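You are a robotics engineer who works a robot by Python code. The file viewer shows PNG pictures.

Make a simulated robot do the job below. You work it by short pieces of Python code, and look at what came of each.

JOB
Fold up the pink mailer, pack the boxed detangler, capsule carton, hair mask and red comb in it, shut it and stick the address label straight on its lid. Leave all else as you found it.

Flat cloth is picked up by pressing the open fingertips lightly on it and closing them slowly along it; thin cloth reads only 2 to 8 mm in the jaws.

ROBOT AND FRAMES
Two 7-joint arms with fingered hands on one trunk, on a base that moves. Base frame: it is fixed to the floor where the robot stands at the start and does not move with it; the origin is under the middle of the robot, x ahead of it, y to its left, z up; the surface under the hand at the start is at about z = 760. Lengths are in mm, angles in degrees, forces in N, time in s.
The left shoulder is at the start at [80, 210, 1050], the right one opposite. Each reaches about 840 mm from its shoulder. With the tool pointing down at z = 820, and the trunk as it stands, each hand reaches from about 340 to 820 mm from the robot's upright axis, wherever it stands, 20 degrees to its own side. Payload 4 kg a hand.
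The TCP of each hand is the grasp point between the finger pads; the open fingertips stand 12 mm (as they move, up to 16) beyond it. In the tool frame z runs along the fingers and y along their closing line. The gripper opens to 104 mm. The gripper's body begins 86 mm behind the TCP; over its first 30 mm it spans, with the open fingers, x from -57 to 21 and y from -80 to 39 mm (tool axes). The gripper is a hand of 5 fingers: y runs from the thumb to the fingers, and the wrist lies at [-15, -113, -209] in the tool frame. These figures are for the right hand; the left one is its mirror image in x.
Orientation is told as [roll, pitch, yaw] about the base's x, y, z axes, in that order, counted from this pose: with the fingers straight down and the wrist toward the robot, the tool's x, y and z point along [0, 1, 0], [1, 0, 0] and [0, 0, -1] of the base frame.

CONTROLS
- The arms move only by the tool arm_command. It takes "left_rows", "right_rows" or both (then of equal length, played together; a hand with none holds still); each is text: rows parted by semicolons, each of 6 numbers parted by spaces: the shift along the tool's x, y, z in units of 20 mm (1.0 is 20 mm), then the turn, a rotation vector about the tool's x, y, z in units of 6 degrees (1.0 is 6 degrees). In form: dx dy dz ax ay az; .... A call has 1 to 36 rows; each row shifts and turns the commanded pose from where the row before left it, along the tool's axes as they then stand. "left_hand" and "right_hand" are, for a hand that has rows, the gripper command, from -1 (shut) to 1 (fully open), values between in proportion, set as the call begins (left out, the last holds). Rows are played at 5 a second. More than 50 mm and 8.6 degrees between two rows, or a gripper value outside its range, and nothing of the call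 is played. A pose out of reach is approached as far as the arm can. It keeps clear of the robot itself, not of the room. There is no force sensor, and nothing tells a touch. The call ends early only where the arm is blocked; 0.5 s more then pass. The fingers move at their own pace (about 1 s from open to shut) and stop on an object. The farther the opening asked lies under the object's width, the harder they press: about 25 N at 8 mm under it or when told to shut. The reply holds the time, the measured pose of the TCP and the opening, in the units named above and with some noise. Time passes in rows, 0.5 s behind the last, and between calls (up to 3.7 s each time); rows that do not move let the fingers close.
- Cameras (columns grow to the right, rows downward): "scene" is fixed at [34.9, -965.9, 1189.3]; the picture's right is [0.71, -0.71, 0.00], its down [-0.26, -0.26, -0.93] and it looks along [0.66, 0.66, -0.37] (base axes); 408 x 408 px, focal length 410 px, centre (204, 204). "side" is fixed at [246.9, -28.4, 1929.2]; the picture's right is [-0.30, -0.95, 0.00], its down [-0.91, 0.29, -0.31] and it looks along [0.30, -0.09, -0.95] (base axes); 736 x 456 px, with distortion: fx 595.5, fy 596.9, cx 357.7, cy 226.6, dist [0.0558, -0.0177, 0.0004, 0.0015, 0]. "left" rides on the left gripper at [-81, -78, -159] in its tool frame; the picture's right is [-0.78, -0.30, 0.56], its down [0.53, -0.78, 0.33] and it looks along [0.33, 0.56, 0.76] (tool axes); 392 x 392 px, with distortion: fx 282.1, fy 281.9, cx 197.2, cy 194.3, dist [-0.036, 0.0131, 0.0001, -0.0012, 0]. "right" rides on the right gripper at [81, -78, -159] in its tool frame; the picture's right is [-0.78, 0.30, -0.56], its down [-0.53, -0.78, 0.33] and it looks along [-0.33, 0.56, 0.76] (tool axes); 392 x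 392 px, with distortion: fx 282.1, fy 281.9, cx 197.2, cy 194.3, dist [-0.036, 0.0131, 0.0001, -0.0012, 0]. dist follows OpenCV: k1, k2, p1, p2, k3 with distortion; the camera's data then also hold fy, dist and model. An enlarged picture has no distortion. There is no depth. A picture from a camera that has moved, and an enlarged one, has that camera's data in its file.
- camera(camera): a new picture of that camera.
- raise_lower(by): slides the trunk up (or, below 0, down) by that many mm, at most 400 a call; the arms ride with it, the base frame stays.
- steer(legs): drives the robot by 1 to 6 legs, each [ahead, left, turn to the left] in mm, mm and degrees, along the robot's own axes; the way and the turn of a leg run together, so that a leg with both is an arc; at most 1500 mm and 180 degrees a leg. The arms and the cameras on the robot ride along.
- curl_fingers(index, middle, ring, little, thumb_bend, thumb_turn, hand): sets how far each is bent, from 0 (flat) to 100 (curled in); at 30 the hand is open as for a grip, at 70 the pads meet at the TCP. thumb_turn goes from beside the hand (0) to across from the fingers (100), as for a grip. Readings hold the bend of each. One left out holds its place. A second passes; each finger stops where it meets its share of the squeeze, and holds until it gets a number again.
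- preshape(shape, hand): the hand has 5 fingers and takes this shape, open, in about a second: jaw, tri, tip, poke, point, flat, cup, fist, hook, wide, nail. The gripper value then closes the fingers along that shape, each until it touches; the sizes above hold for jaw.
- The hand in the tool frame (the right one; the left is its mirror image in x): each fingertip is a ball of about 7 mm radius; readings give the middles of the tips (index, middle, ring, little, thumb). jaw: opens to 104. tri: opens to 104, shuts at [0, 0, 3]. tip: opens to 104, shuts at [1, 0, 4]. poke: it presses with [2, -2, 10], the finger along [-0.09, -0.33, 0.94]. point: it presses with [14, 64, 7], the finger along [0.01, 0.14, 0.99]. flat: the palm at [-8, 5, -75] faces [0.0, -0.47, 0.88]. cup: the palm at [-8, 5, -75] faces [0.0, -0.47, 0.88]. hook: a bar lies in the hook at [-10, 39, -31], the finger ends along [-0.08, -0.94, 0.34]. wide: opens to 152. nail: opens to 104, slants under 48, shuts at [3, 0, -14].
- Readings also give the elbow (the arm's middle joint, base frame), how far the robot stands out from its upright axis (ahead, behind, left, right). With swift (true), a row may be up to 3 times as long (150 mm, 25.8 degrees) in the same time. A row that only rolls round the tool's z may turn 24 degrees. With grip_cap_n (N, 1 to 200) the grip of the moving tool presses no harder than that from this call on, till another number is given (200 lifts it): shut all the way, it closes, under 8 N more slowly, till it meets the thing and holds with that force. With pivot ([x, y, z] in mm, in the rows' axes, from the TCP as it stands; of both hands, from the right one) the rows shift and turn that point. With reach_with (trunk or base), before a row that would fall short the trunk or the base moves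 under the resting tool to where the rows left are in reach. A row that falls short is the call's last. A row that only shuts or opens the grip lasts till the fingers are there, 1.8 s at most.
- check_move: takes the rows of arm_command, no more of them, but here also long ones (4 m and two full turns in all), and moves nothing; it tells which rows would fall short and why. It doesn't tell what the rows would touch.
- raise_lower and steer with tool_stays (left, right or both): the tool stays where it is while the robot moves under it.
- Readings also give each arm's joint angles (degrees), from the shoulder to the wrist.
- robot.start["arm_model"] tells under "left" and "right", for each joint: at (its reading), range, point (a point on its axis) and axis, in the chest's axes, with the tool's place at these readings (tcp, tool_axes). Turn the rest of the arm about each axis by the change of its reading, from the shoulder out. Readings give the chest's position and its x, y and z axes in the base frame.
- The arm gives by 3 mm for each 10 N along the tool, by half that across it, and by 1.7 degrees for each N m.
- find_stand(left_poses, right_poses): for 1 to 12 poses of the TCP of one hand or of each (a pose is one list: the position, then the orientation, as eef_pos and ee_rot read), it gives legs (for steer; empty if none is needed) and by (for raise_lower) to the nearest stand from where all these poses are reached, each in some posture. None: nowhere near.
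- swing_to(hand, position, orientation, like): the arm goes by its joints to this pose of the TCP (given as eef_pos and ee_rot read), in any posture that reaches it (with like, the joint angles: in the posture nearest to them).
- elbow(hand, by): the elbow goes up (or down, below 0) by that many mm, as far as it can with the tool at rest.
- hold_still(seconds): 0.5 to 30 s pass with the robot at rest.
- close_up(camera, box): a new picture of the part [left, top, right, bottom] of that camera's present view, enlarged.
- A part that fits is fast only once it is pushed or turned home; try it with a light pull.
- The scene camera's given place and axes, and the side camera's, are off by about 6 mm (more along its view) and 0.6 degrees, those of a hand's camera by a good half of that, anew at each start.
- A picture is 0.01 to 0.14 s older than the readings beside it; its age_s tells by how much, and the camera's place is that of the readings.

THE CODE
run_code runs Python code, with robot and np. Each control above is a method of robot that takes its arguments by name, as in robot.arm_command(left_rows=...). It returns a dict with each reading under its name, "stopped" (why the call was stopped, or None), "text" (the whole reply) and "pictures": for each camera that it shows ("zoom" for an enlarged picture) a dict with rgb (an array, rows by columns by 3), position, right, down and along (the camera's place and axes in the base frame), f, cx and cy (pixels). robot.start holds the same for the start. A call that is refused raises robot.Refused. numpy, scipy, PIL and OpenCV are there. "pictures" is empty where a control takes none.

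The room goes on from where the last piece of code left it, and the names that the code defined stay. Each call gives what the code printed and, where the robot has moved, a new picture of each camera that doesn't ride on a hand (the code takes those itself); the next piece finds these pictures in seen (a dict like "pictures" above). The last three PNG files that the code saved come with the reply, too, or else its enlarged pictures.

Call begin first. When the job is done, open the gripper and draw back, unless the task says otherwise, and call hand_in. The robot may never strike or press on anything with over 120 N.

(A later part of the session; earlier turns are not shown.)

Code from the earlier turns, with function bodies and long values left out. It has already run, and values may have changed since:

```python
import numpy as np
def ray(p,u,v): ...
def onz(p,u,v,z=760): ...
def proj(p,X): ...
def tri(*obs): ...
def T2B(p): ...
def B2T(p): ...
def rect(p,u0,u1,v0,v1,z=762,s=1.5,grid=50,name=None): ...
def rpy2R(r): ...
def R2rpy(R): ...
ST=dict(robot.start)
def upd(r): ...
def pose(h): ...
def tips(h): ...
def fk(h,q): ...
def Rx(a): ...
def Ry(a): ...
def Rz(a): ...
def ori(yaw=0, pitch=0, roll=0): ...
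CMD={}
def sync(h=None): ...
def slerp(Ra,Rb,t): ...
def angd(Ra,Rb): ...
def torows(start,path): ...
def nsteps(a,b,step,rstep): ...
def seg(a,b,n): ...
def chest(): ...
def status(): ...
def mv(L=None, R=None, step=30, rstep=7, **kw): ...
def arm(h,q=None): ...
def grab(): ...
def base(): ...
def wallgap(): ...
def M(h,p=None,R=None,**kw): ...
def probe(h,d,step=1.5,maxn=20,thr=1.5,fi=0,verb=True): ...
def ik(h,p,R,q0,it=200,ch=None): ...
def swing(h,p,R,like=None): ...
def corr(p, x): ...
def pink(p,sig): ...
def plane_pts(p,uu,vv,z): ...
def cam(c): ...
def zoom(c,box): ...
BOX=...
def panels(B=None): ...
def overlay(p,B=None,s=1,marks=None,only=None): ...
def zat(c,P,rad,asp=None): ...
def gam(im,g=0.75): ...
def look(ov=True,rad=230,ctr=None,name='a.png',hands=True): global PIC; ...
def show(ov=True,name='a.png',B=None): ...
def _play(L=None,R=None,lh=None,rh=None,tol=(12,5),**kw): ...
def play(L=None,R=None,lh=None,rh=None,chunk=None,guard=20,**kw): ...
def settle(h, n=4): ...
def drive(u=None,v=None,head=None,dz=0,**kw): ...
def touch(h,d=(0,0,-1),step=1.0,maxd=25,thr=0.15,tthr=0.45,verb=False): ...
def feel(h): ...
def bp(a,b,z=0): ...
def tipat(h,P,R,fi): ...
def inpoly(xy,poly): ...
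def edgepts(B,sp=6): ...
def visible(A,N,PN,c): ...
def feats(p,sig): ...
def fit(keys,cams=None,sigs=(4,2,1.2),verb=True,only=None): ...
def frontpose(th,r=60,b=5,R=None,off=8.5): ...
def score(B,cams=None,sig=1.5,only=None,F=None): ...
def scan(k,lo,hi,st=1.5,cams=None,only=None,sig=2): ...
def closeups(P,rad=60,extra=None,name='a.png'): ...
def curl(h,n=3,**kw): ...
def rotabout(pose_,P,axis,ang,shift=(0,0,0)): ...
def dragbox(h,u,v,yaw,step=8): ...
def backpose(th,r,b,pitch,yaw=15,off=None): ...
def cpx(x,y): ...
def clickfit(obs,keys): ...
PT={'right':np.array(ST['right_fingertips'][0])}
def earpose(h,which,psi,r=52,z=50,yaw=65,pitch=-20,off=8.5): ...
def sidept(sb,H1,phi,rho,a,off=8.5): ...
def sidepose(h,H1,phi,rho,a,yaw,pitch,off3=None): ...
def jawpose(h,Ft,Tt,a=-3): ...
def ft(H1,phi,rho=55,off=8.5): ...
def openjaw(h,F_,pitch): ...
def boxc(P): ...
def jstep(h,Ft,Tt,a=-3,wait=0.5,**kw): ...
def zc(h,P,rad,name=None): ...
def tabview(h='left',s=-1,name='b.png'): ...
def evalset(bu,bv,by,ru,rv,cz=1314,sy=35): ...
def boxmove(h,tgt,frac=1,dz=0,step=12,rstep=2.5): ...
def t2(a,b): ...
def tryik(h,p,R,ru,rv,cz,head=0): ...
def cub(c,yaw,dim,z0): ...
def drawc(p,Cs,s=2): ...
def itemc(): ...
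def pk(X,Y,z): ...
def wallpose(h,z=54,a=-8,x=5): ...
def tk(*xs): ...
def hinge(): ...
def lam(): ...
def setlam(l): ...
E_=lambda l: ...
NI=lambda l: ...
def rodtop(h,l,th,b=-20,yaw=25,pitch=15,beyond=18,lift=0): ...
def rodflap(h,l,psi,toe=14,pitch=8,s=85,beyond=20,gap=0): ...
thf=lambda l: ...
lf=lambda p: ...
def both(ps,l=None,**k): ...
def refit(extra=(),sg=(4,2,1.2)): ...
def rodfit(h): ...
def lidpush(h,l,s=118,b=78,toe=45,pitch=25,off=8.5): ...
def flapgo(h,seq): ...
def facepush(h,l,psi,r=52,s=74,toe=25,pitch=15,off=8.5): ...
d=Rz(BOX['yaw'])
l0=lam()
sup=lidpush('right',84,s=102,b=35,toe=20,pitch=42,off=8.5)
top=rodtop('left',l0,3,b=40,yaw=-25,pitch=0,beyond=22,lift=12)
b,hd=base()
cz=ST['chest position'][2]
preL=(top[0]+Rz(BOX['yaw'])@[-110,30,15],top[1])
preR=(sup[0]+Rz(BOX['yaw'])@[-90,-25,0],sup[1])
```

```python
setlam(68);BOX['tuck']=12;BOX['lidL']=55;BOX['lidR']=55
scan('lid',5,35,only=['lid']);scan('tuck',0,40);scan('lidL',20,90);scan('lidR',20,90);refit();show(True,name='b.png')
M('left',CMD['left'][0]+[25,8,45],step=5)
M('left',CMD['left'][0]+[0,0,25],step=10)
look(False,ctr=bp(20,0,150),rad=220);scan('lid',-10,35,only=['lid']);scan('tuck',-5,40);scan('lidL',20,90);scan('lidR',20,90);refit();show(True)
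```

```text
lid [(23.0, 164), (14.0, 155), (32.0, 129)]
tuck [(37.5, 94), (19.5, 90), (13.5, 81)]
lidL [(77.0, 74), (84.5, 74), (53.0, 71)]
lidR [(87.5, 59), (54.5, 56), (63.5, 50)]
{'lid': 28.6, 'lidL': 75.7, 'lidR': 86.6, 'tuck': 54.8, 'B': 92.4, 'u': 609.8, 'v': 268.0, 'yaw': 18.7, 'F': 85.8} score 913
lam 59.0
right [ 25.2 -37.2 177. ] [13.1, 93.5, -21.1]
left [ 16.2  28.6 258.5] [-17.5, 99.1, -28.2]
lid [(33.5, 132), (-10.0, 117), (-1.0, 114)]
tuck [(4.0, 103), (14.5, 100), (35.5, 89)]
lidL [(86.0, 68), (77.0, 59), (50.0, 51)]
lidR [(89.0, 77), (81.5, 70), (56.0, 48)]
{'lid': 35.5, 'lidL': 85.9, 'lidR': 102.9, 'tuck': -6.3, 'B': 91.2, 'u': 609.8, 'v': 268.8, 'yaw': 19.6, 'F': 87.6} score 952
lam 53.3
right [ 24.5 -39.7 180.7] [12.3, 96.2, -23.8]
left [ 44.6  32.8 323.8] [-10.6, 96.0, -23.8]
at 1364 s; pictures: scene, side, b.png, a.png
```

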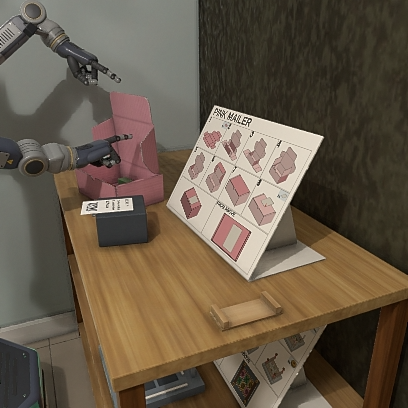

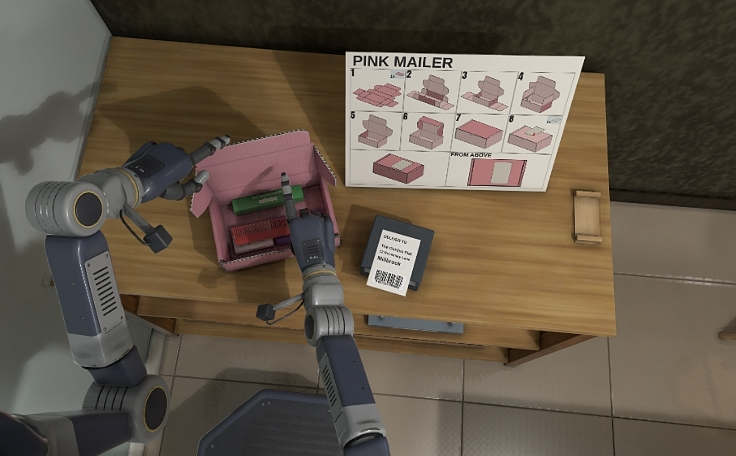

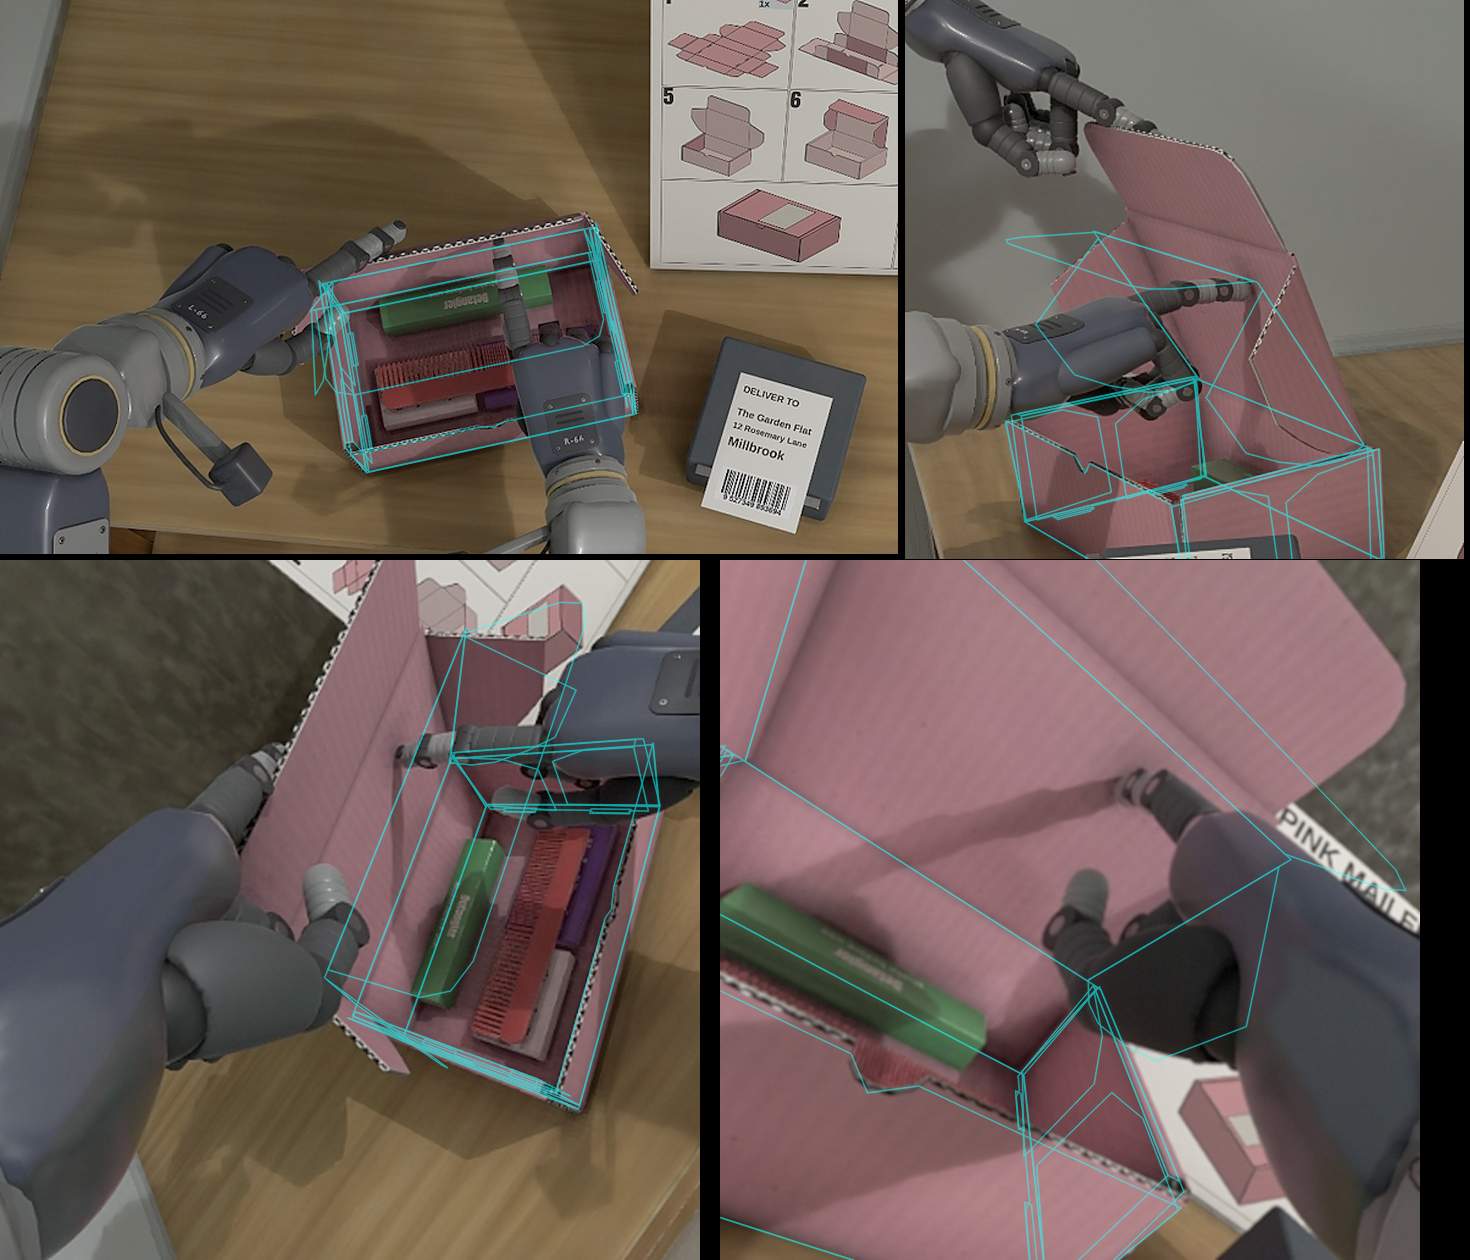

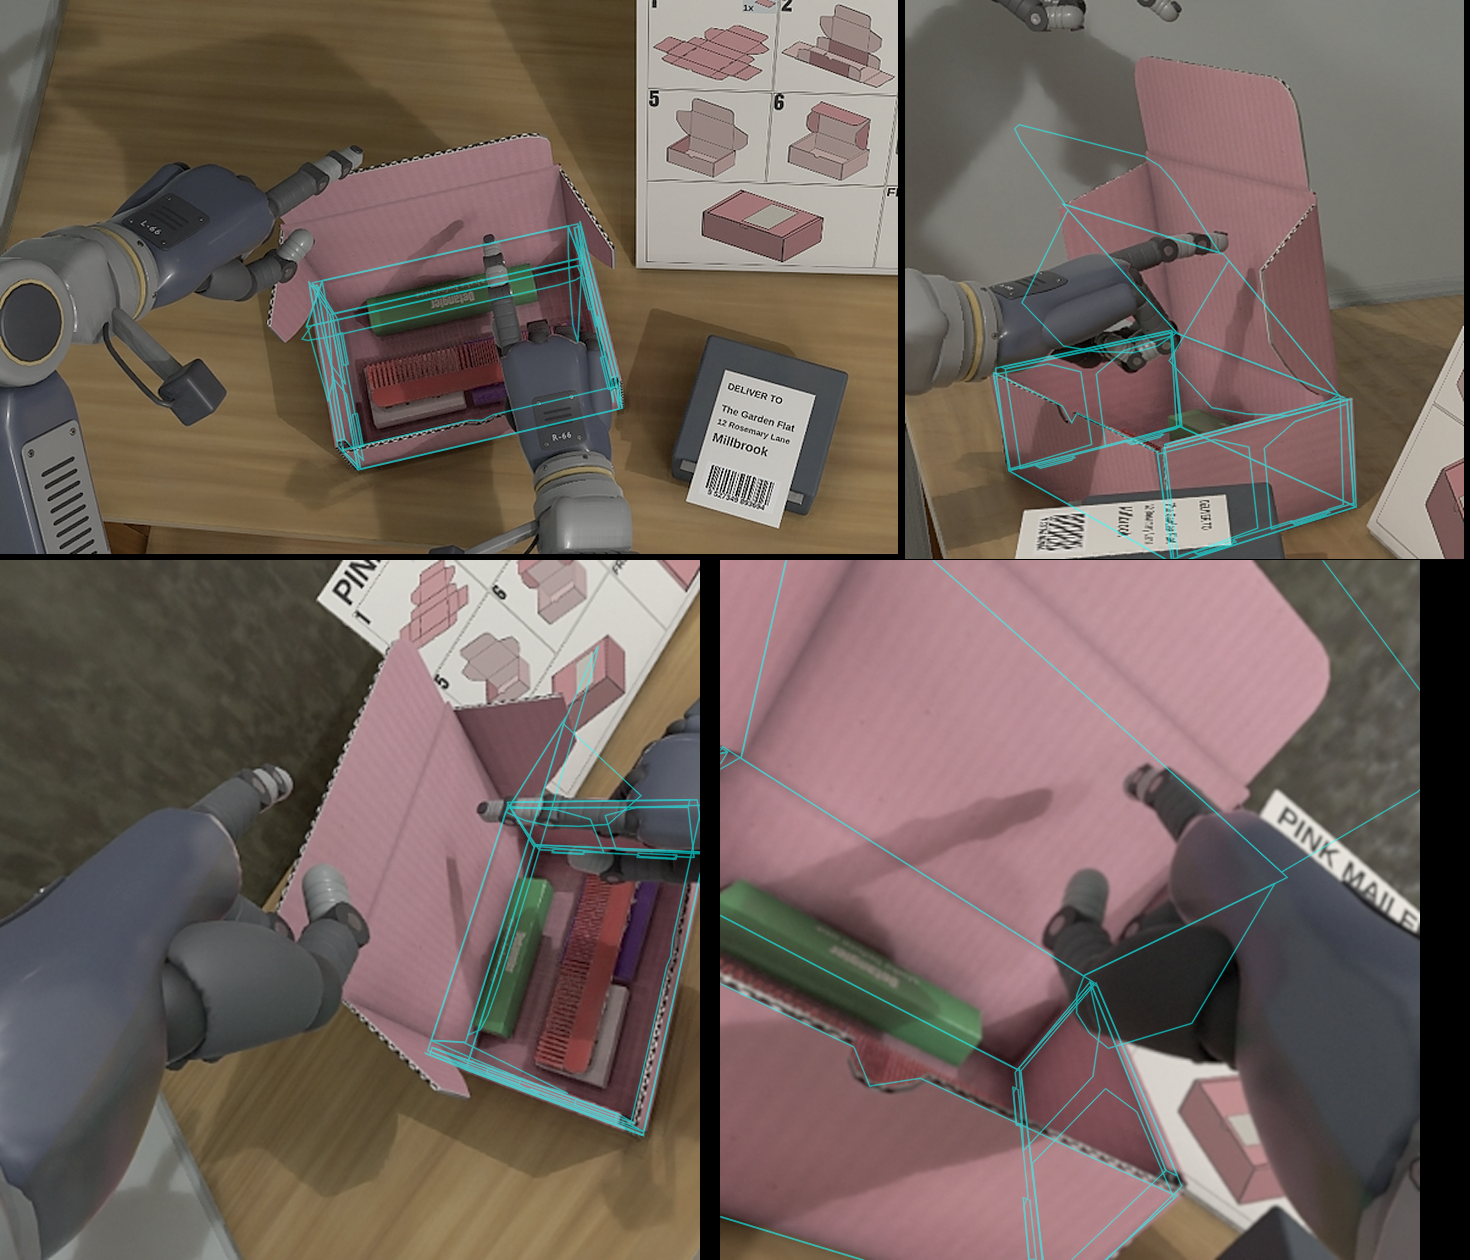

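```python
mv(L=(CMD['left'][0]+[-110,90,-20],ori(-25,10)),R=(CMD['right'][0]+[-110,-30,20],ori(15,25)),step=15,rstep=4)
BOX['B']=92;setlam(82);BOX['tuck']=5;BOX['lidL']=55;BOX['lidR']=58
look(False,ctr=bp(20,0,130),rad=220);refit();show(True)
print(wallgap())
```

```text
{'lid': 3.5, 'lidL': 67.0, 'lidR': 69.1, 'tuck': 2.9, 'B': 91.2, 'u': 609.8, 'v': 269.7, 'yaw': 19.8, 'F': 87.7} score 1578
lam 85.3
right [-67.3 -37.6 180.9] [12.3, 96.2, -23.8]
left [-28.2 159.3 309.9] [-10.6, 96.0, -23.8]
113.77835658056074
at 1368 s; pictures: scene, side, a.png
```

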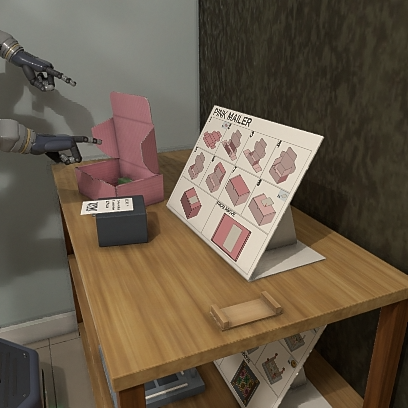

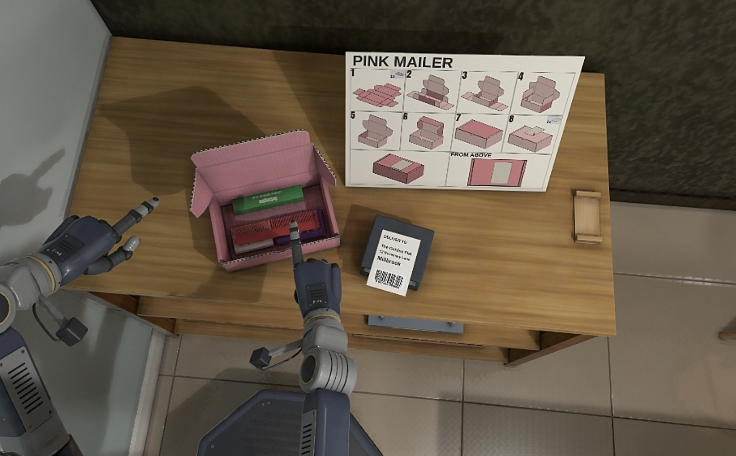

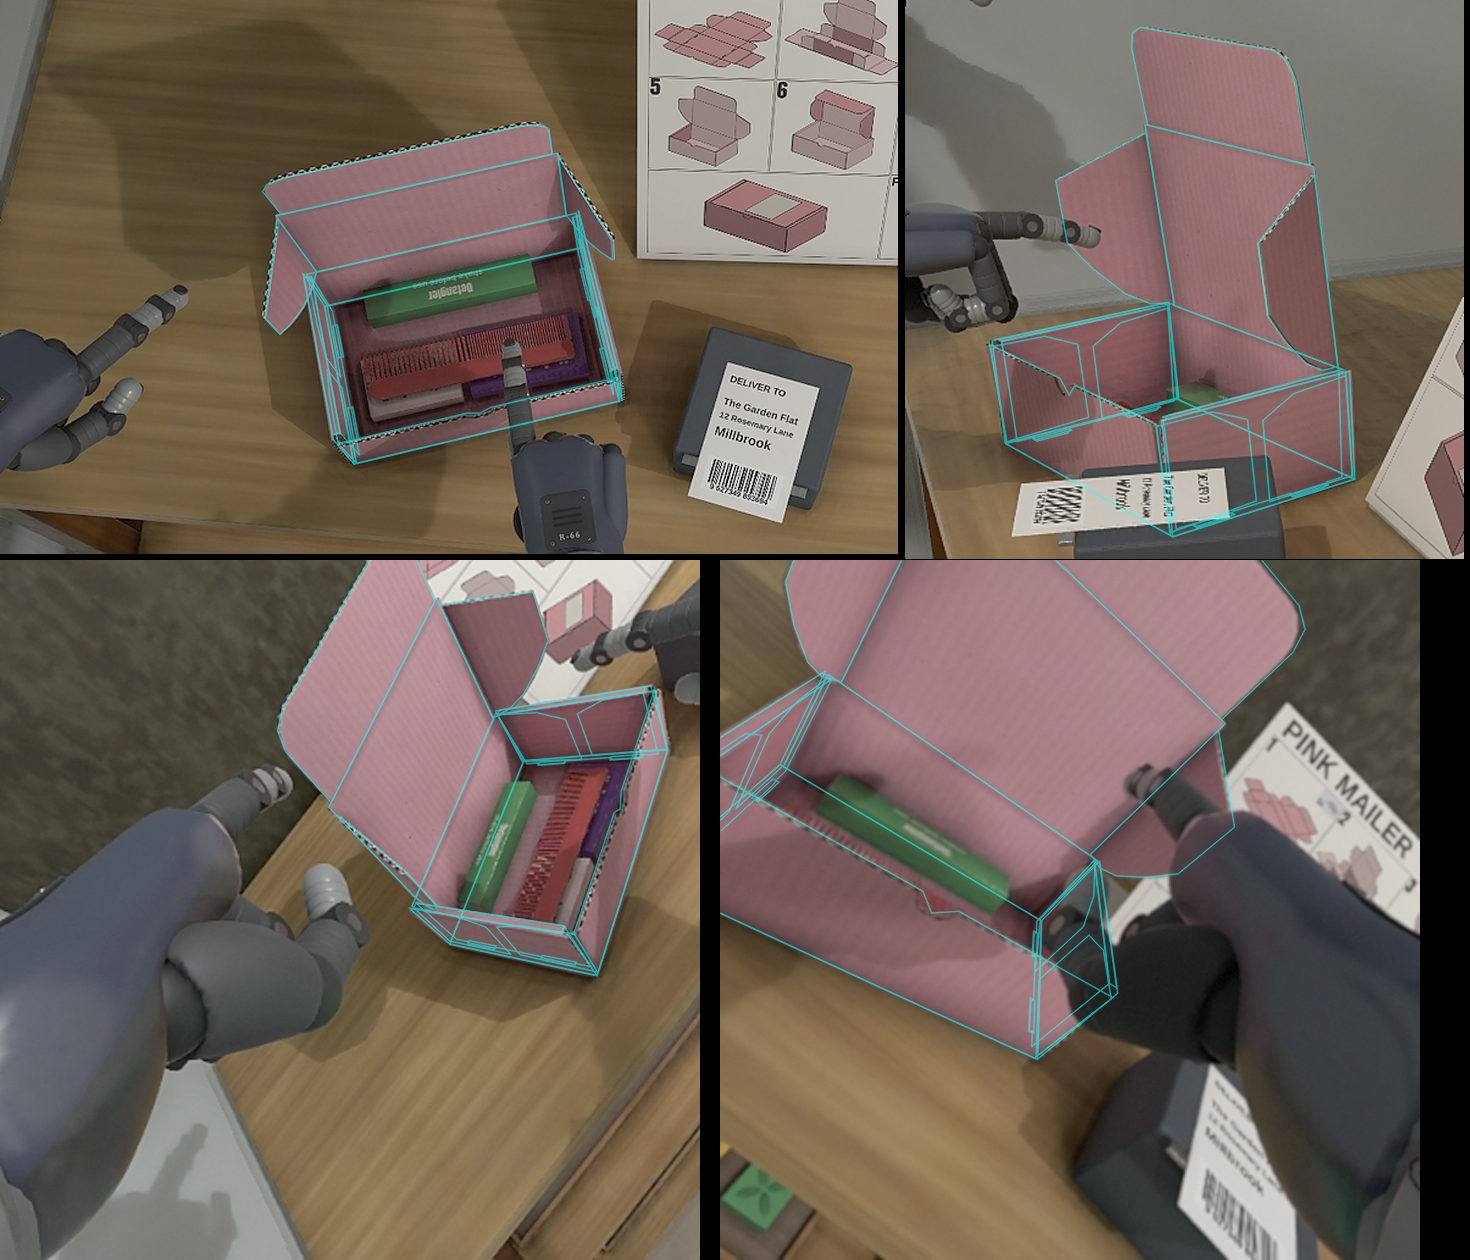

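```python
M('right',CMD['right'][0]+[0,0,25],step=15)
upd(robot.preshape(shape='jaw',hand='right'))
Rr=ori(BOX['yaw']-3,0)
M('right',bp(-85,-37,135),Rr,step=15,rstep=5,rh=-0.68)
M('right',bp(-75,-37,105),step=10);upd(robot.hold_still(seconds=0.6))
print(ST['right_finger_gap'],np.array([boxc(t) for t in tips('right')]))
M('right',bp(-74,-37,60),step=8);M('right',bp(-73,-37,24),step=6)
print(feel('right'),np.array([boxc(t) for t in tips('right')]))
look(False,ctr=bp(0,0,80),rad=200);refit();show(True)
```

```text
18.1 [[-60.  -32.3 102.3]
 [-60.7 -48.9 103.2]
 [-60.8 -65.1 106.6]
 [-59.5 -81.6 118.2]
 [-91.8 -35.9 103.8]]
right dp [-0.9  0.2  2.3] drot [0.0, -0.0, -0.02] [[-58.  -31.7  22.1]
 [-58.7 -48.3  23. ]
 [-58.9 -64.5  26.4]
 [-57.5 -81.   38. ]
 [-89.9 -35.3  23.6]]
{'lid': 4.0, 'lidL': 67.6, 'lidR': 69.1, 'tuck': 2.8, 'B': 90.7, 'u': 608.9, 'v': 269.2, 'yaw': 19.8, 'F': 85.9} score 1274
lam 85.3
right [-57.  -31.6  22.1] [5.6, 15.5, 4.2]
left [-26.6 159.4 309.9] [-10.6, 96.0, -23.8]
at 1377 s; pictures: scene, side, a.png
```

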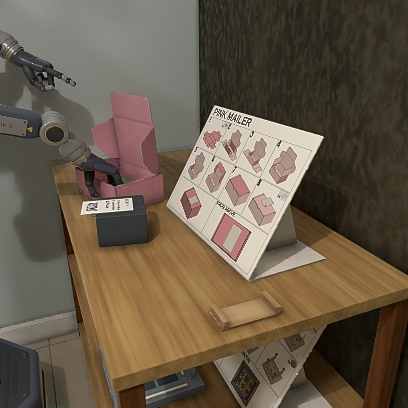

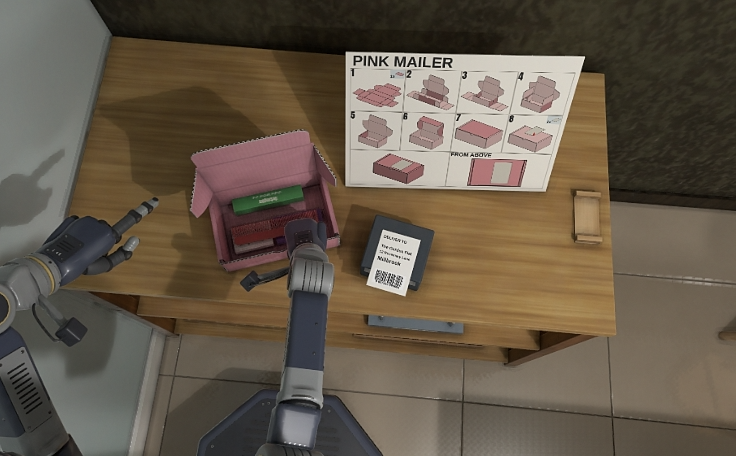

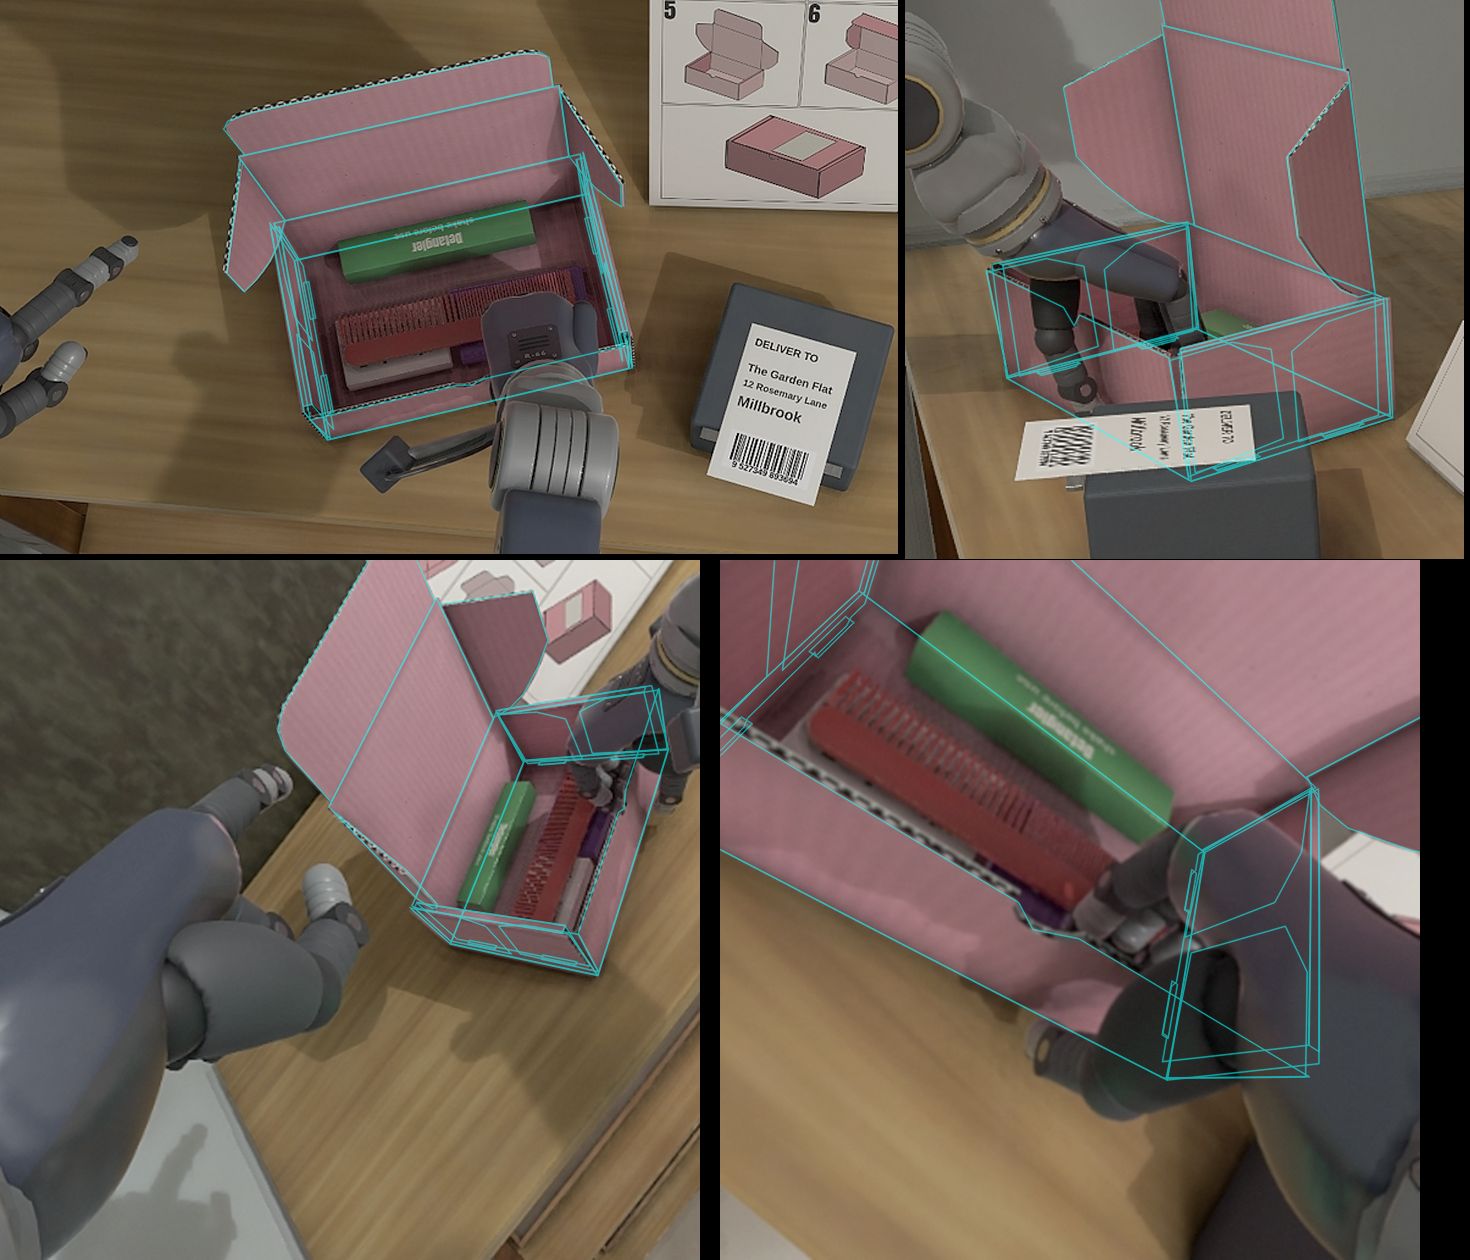

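```python
M('right',bp(-73,-37,23),rh=-1,grip_cap_n=200);upd(robot.hold_still(seconds=1.2))
M('right',CMD['right'][0]+[0,0,0.3],rh=-1,grip_cap_n=200);upd(robot.hold_still(seconds=0.6))
print(ST['right_finger_gap'],feel('right'))
look(False,ctr=bp(0,0,80),rad=200);refit()
boxmove('right',(582,280,0))
print(feel('right'))
look(False,ctr=bp(0,0,80),rad=200);refit();show(True)
```

```text
0.9 right dp [-0.2  0.1  1.1] drot [0.19, 0.06, 0.08]
{'lid': 4.7, 'lidL': 67.1, 'lidR': 69.3, 'tuck': 1.2, 'B': 90.1, 'u': 614.3, 'v': 263.6, 'yaw': 15.1, 'F': 87.3} score 1225
lam 85.2
right [-67.8 -33.4  21.4] [2.3, 6.0, 3.0]
left [-43.3 163.5 309.8] [-10.6, 96.0, -23.8]
right dp [0.1 0.1 1.4] drot [0.01, -0.3, -0.13]
{'lid': 1.1, 'lidL': 67.0, 'lidR': 68.9, 'tuck': 3.1, 'B': 92.1, 'u': 584.1, 'v': 279.2, 'yaw': -1.0, 'F': 87.1} score 1173
lam 86.8
right [-69.5 -30.2  20.9] [6.2, 5.6, 3.8]
left [-56.7 130.1 310. ] [-10.6, 96.0, -23.8]
at 1382 s; pictures: scene, side, a.png
```

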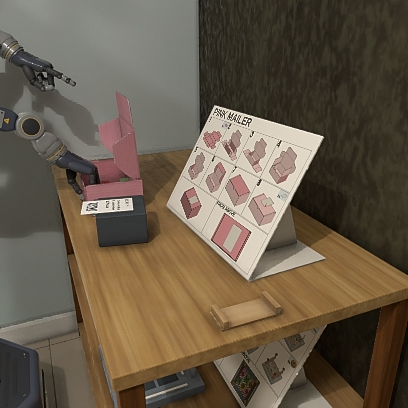

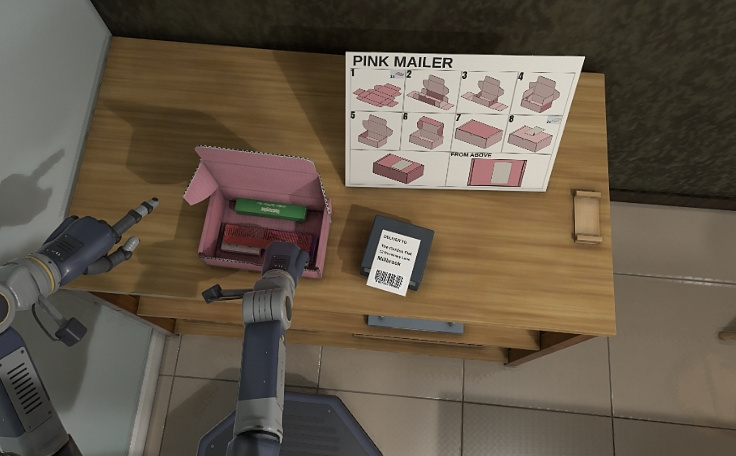

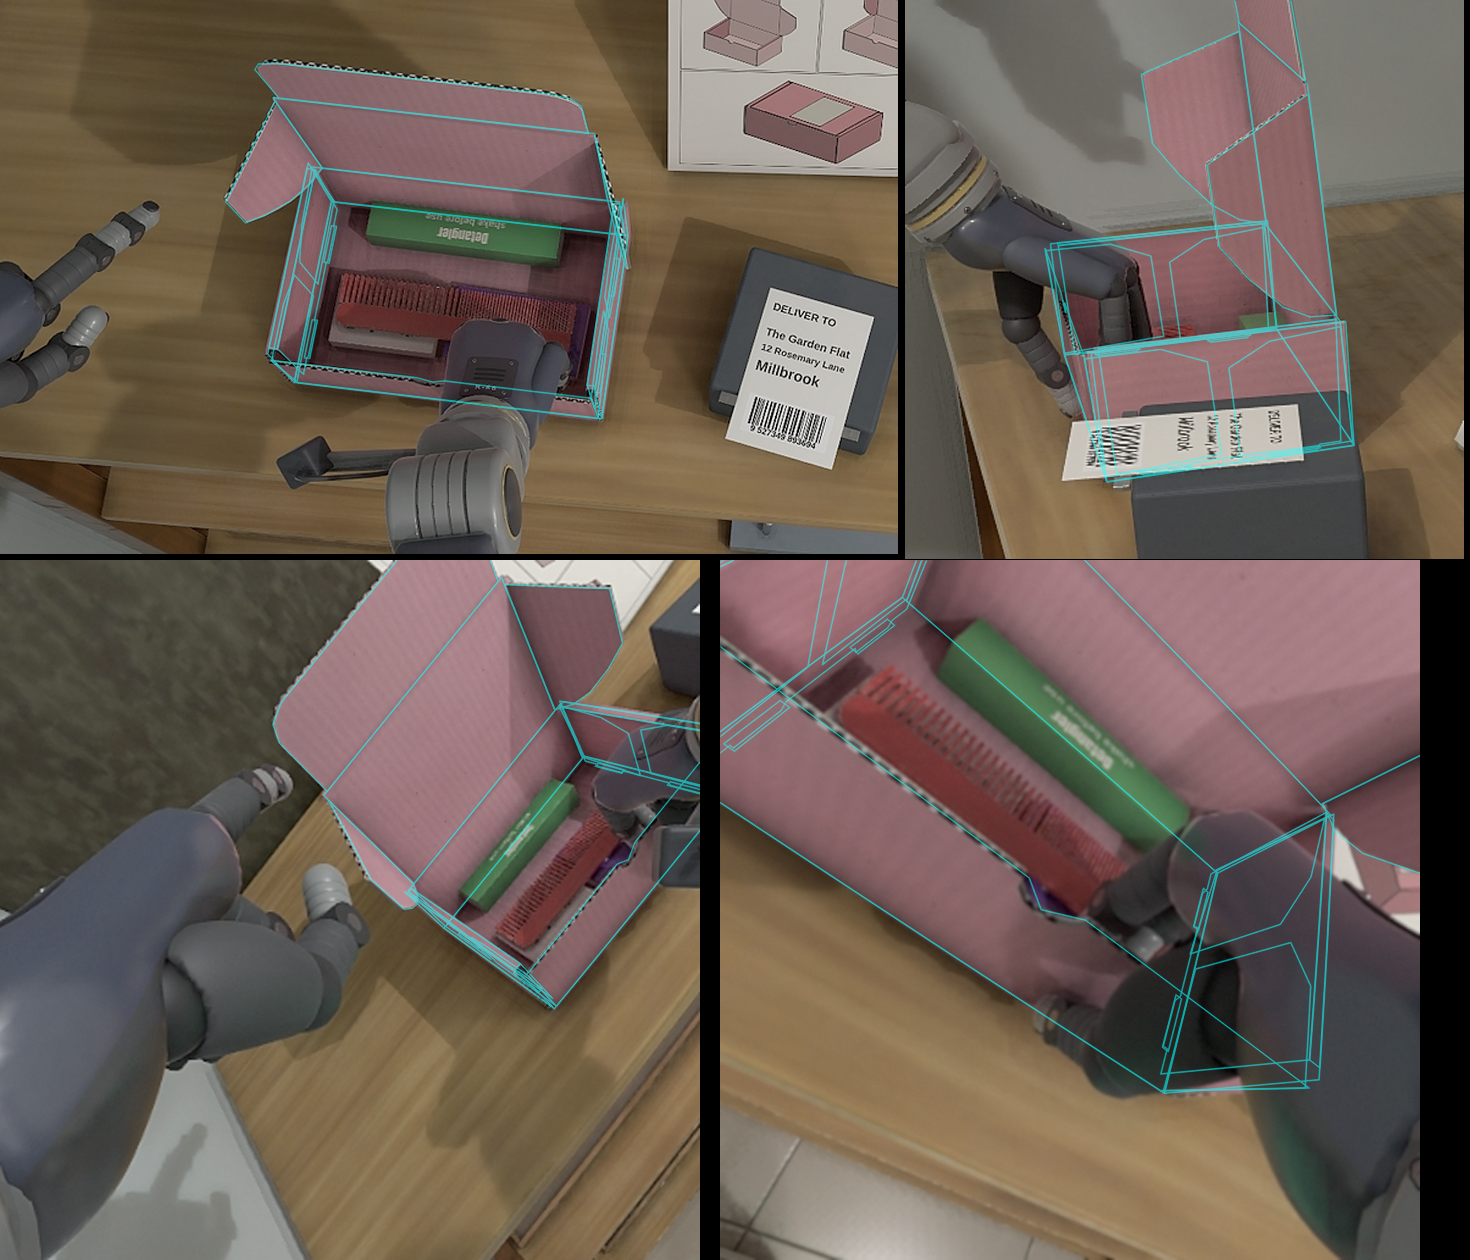

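```python
for i in range(3):
    M('right',CMD['right'][0]+[0,0,-2.5]);print(feel('right'))
tg=facepush('left',lam(),55,r=50,off=10,toe=22,s=76)
M('left',tg[0]+[-60,15,60],tg[1],step=20,rstep=4);M('left',tg[0]+[-25,12,0],step=14);M('left',*tg,step=8)
look(False,ctr=bp(20,40,110),rad=200);refit()
l0=lam()
for psi,toe,l in [(66,23,l0),(78,25,l0),(90,27,l0),(100,30,l0+1),(110,33,l0+2)]:
    M('left',*facepush('left',l,psi,r=48,toe=toe,s=76),step=4,rstep=2.5)
BOX['lidL']=110
look(False,ctr=bp(20,40,110),rad=200);scan('lidL',80,130);refit();show(True)
```

```text
right dp [ 0.8 -0.8  4.3] drot [-0.09, -0.5, -0.13]
right dp [ 0.9 -0.7  6.5] drot [-0.08, -0.6, -0.13]
right dp [ 0.9 -1.7  7.6] drot [-0.08, -0.6, -0.03]
{'lid': 1.7, 'lidL': 67.0, 'lidR': 66.6, 'tuck': 2.9, 'B': 91.6, 'u': 583.7, 'v': 279.6, 'yaw': -1.1, 'F': 87.7} score 999
lam 86.6
right [-67.6 -33.7  20.5] [3.7, 5.8, 3.3]
left [ 29.9 142.4 152.5] [-10.6, 96.0, -23.8]
lidL [(123.5, 68), (117.5, 66), (101.0, 58)]
{'lid': -4.2, 'lidL': 108.9, 'lidR': 69.3, 'tuck': 3.4, 'B': 91.0, 'u': 583.1, 'v': 279.1, 'yaw': -1.1, 'F': 88.0} score 1067
lam 93.2
right [-66.9 -33.1  20.4] [3.7, 5.8, 3.3]
left [ 17.6  97.7 148.8] [-13.8, 91.9, -20.2]
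at 1395 s; pictures: scene, side, a.png
```

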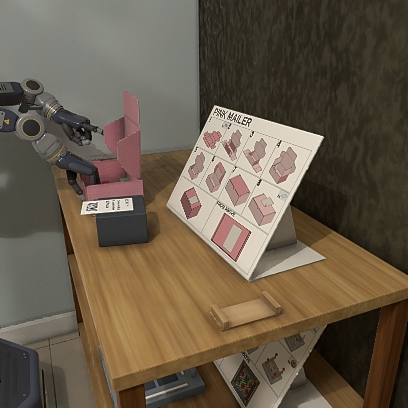

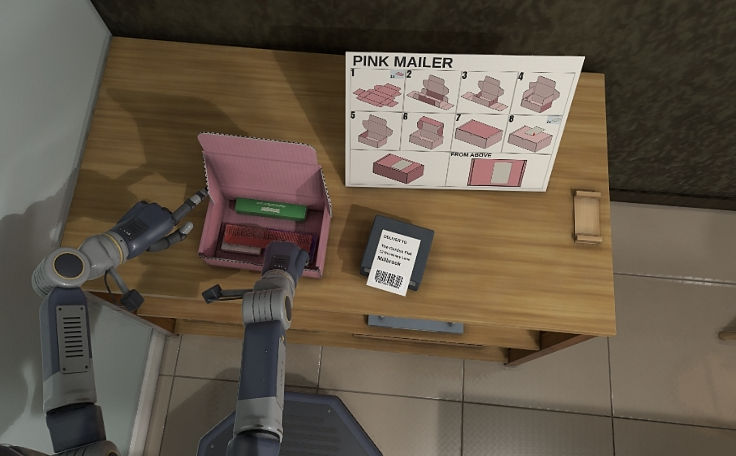

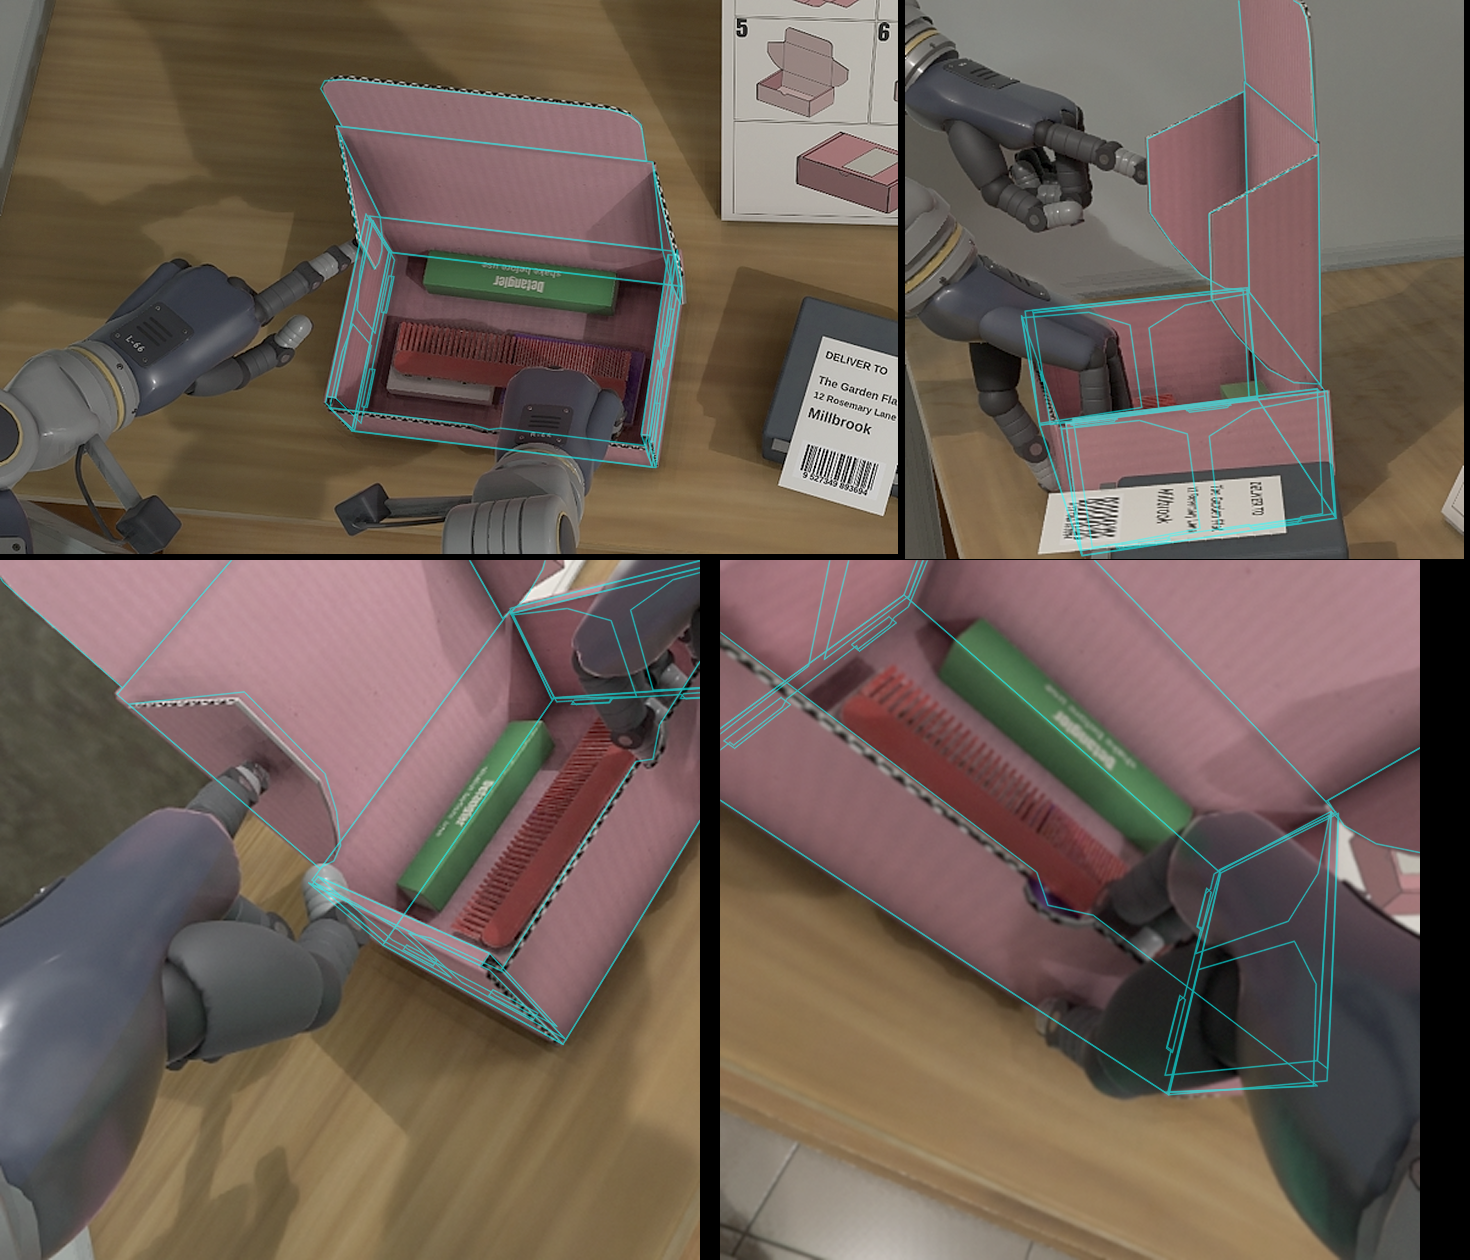

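```python
for psi,toe,l in [(116,36,93),(122,38,94),(127,40,95)]:
    M('left',*facepush('left',l,psi,r=50,toe=toe,s=76),step=4,rstep=2.5)
BOX['lidL']=123
look(False,ctr=bp(20,40,110),rad=200);refit();show(True)
def tiprel(h):
    t=boxc(tips(h)[0]);sb=1 if h=='left' else -1;l=lam();d=t[[0,2]]-hinge();n=d@NI(l);b=sb*t[1]-104.5;p=np.radians(BOX['lidL' if sb>0 else 'lidR'])
    return dict(s=round(d@E_(l),1),r=round(n*np.sin(p)+b*np.cos(p),1),off=round(-n*np.cos(p)+b*np.sin(p),1))
print(tiprel('left'))
```

```text
{'lid': -7.5, 'lidL': 124.1, 'lidR': 69.2, 'tuck': 2.7, 'B': 91.2, 'u': 583.0, 'v': 278.5, 'yaw': -1.3, 'F': 87.7} score 1082
lam 96.3
right [-66.  -30.4  20.9] [6.3, 6.5, 3.0]
left [ 32.7  84.9 160.6] [-8.7, 97.1, -25.8]
{'s': np.float64(76.1), 'r': np.float64(49.8), 'off': np.float64(10.1)}
at 1399 s; pictures: scene, side, a.png
```

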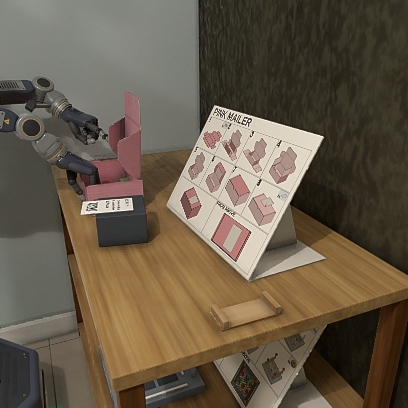

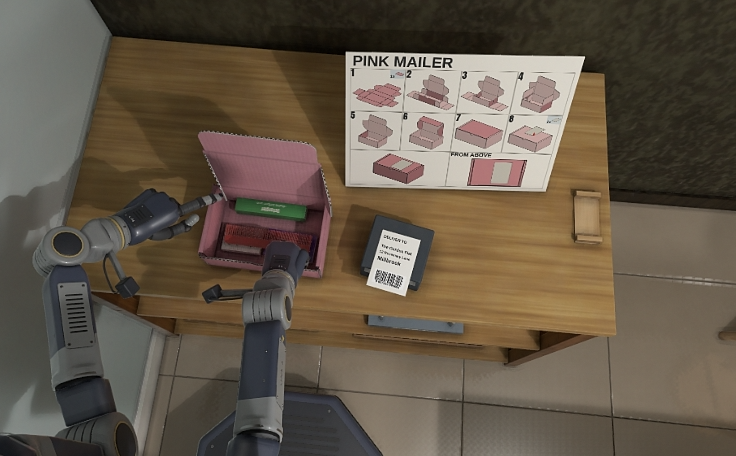

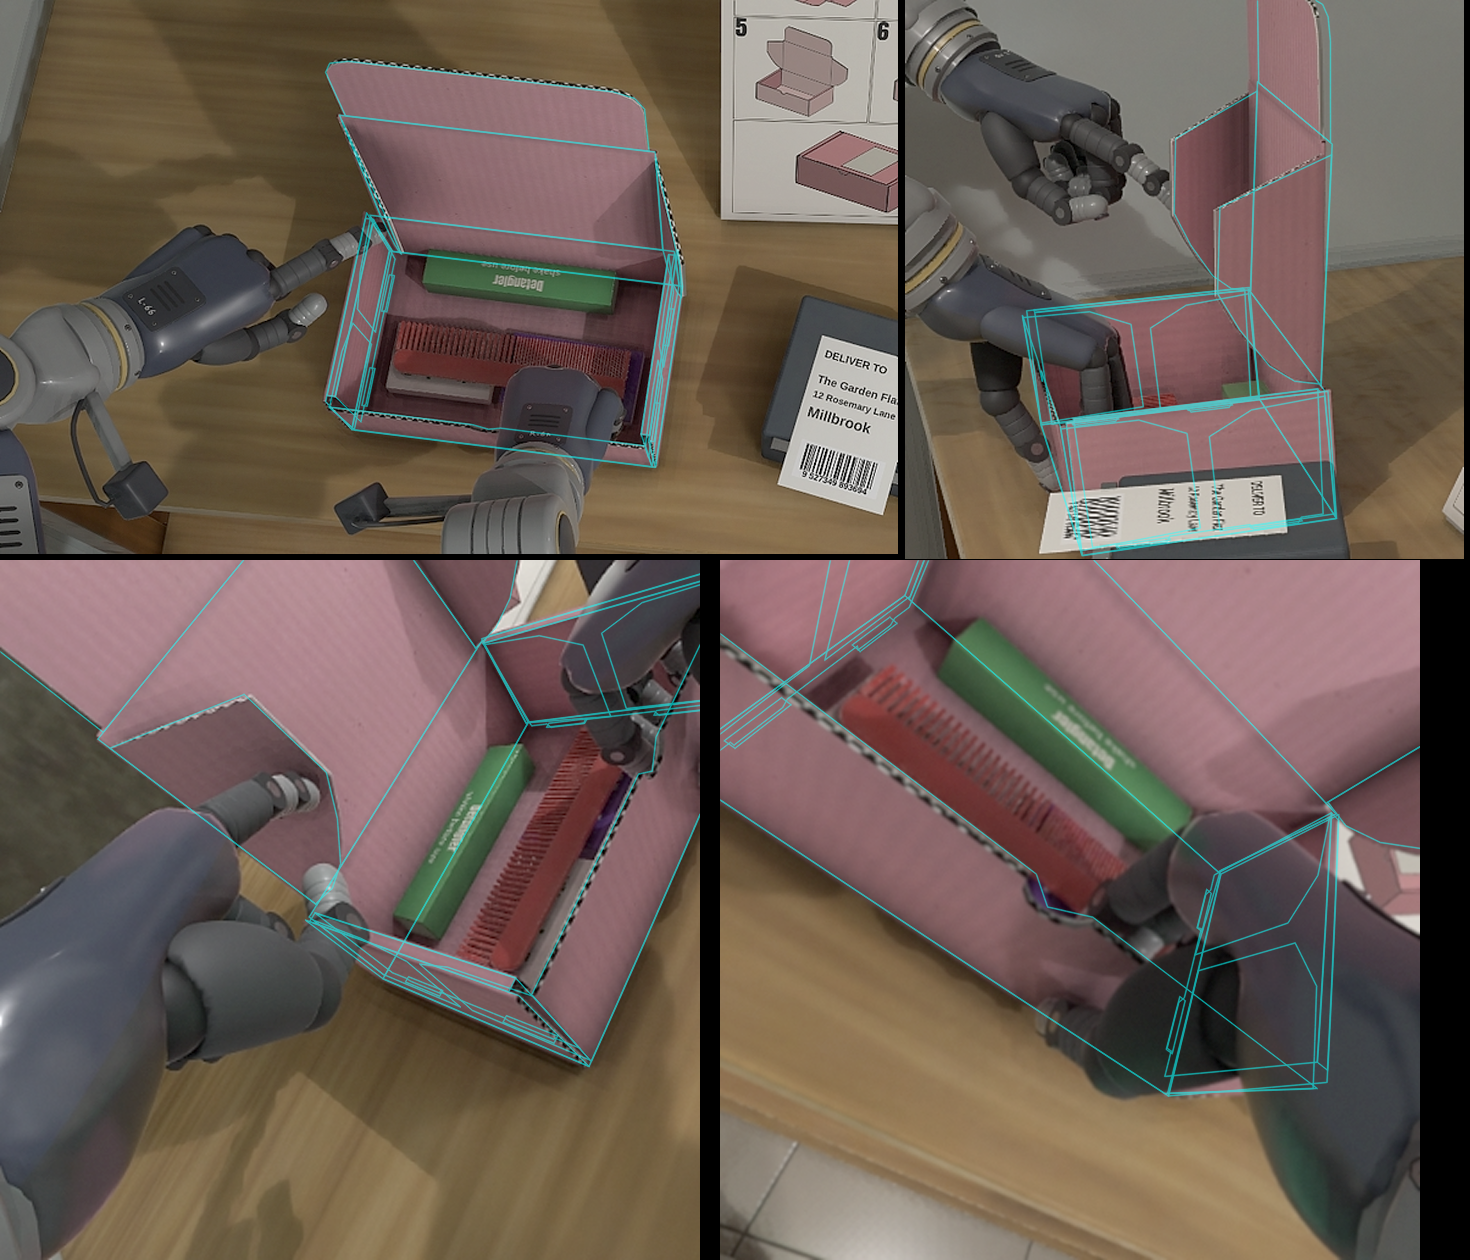

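```python
for psi,toe,l in [(112,36,94),(97,32,92),(82,28,90),(66,26,90)]:
    M('left',*facepush('left',l,psi,r=50,off=9.5,toe=toe,s=76),step=6,rstep=2.5)
upd(robot.hold_still(seconds=1))
BOX['lidL']=87;setlam(90)
look(False,ctr=bp(20,40,110),rad=200);refit();show(True)
```

```text
{'lid': -1.3, 'lidL': 92.2, 'lidR': 68.8, 'tuck': 3.3, 'B': 91.2, 'u': 583.8, 'v': 278.8, 'yaw': -0.9, 'F': 87.7} score 1023
lam 90.1
right [-67.5 -29.3  20.2] [6.3, 6.5, 3.0]
left [ 27.8 131.2 154.7] [-12.3, 96.6, -24.2]
at 1404 s; pictures: scene, side, a.png
```

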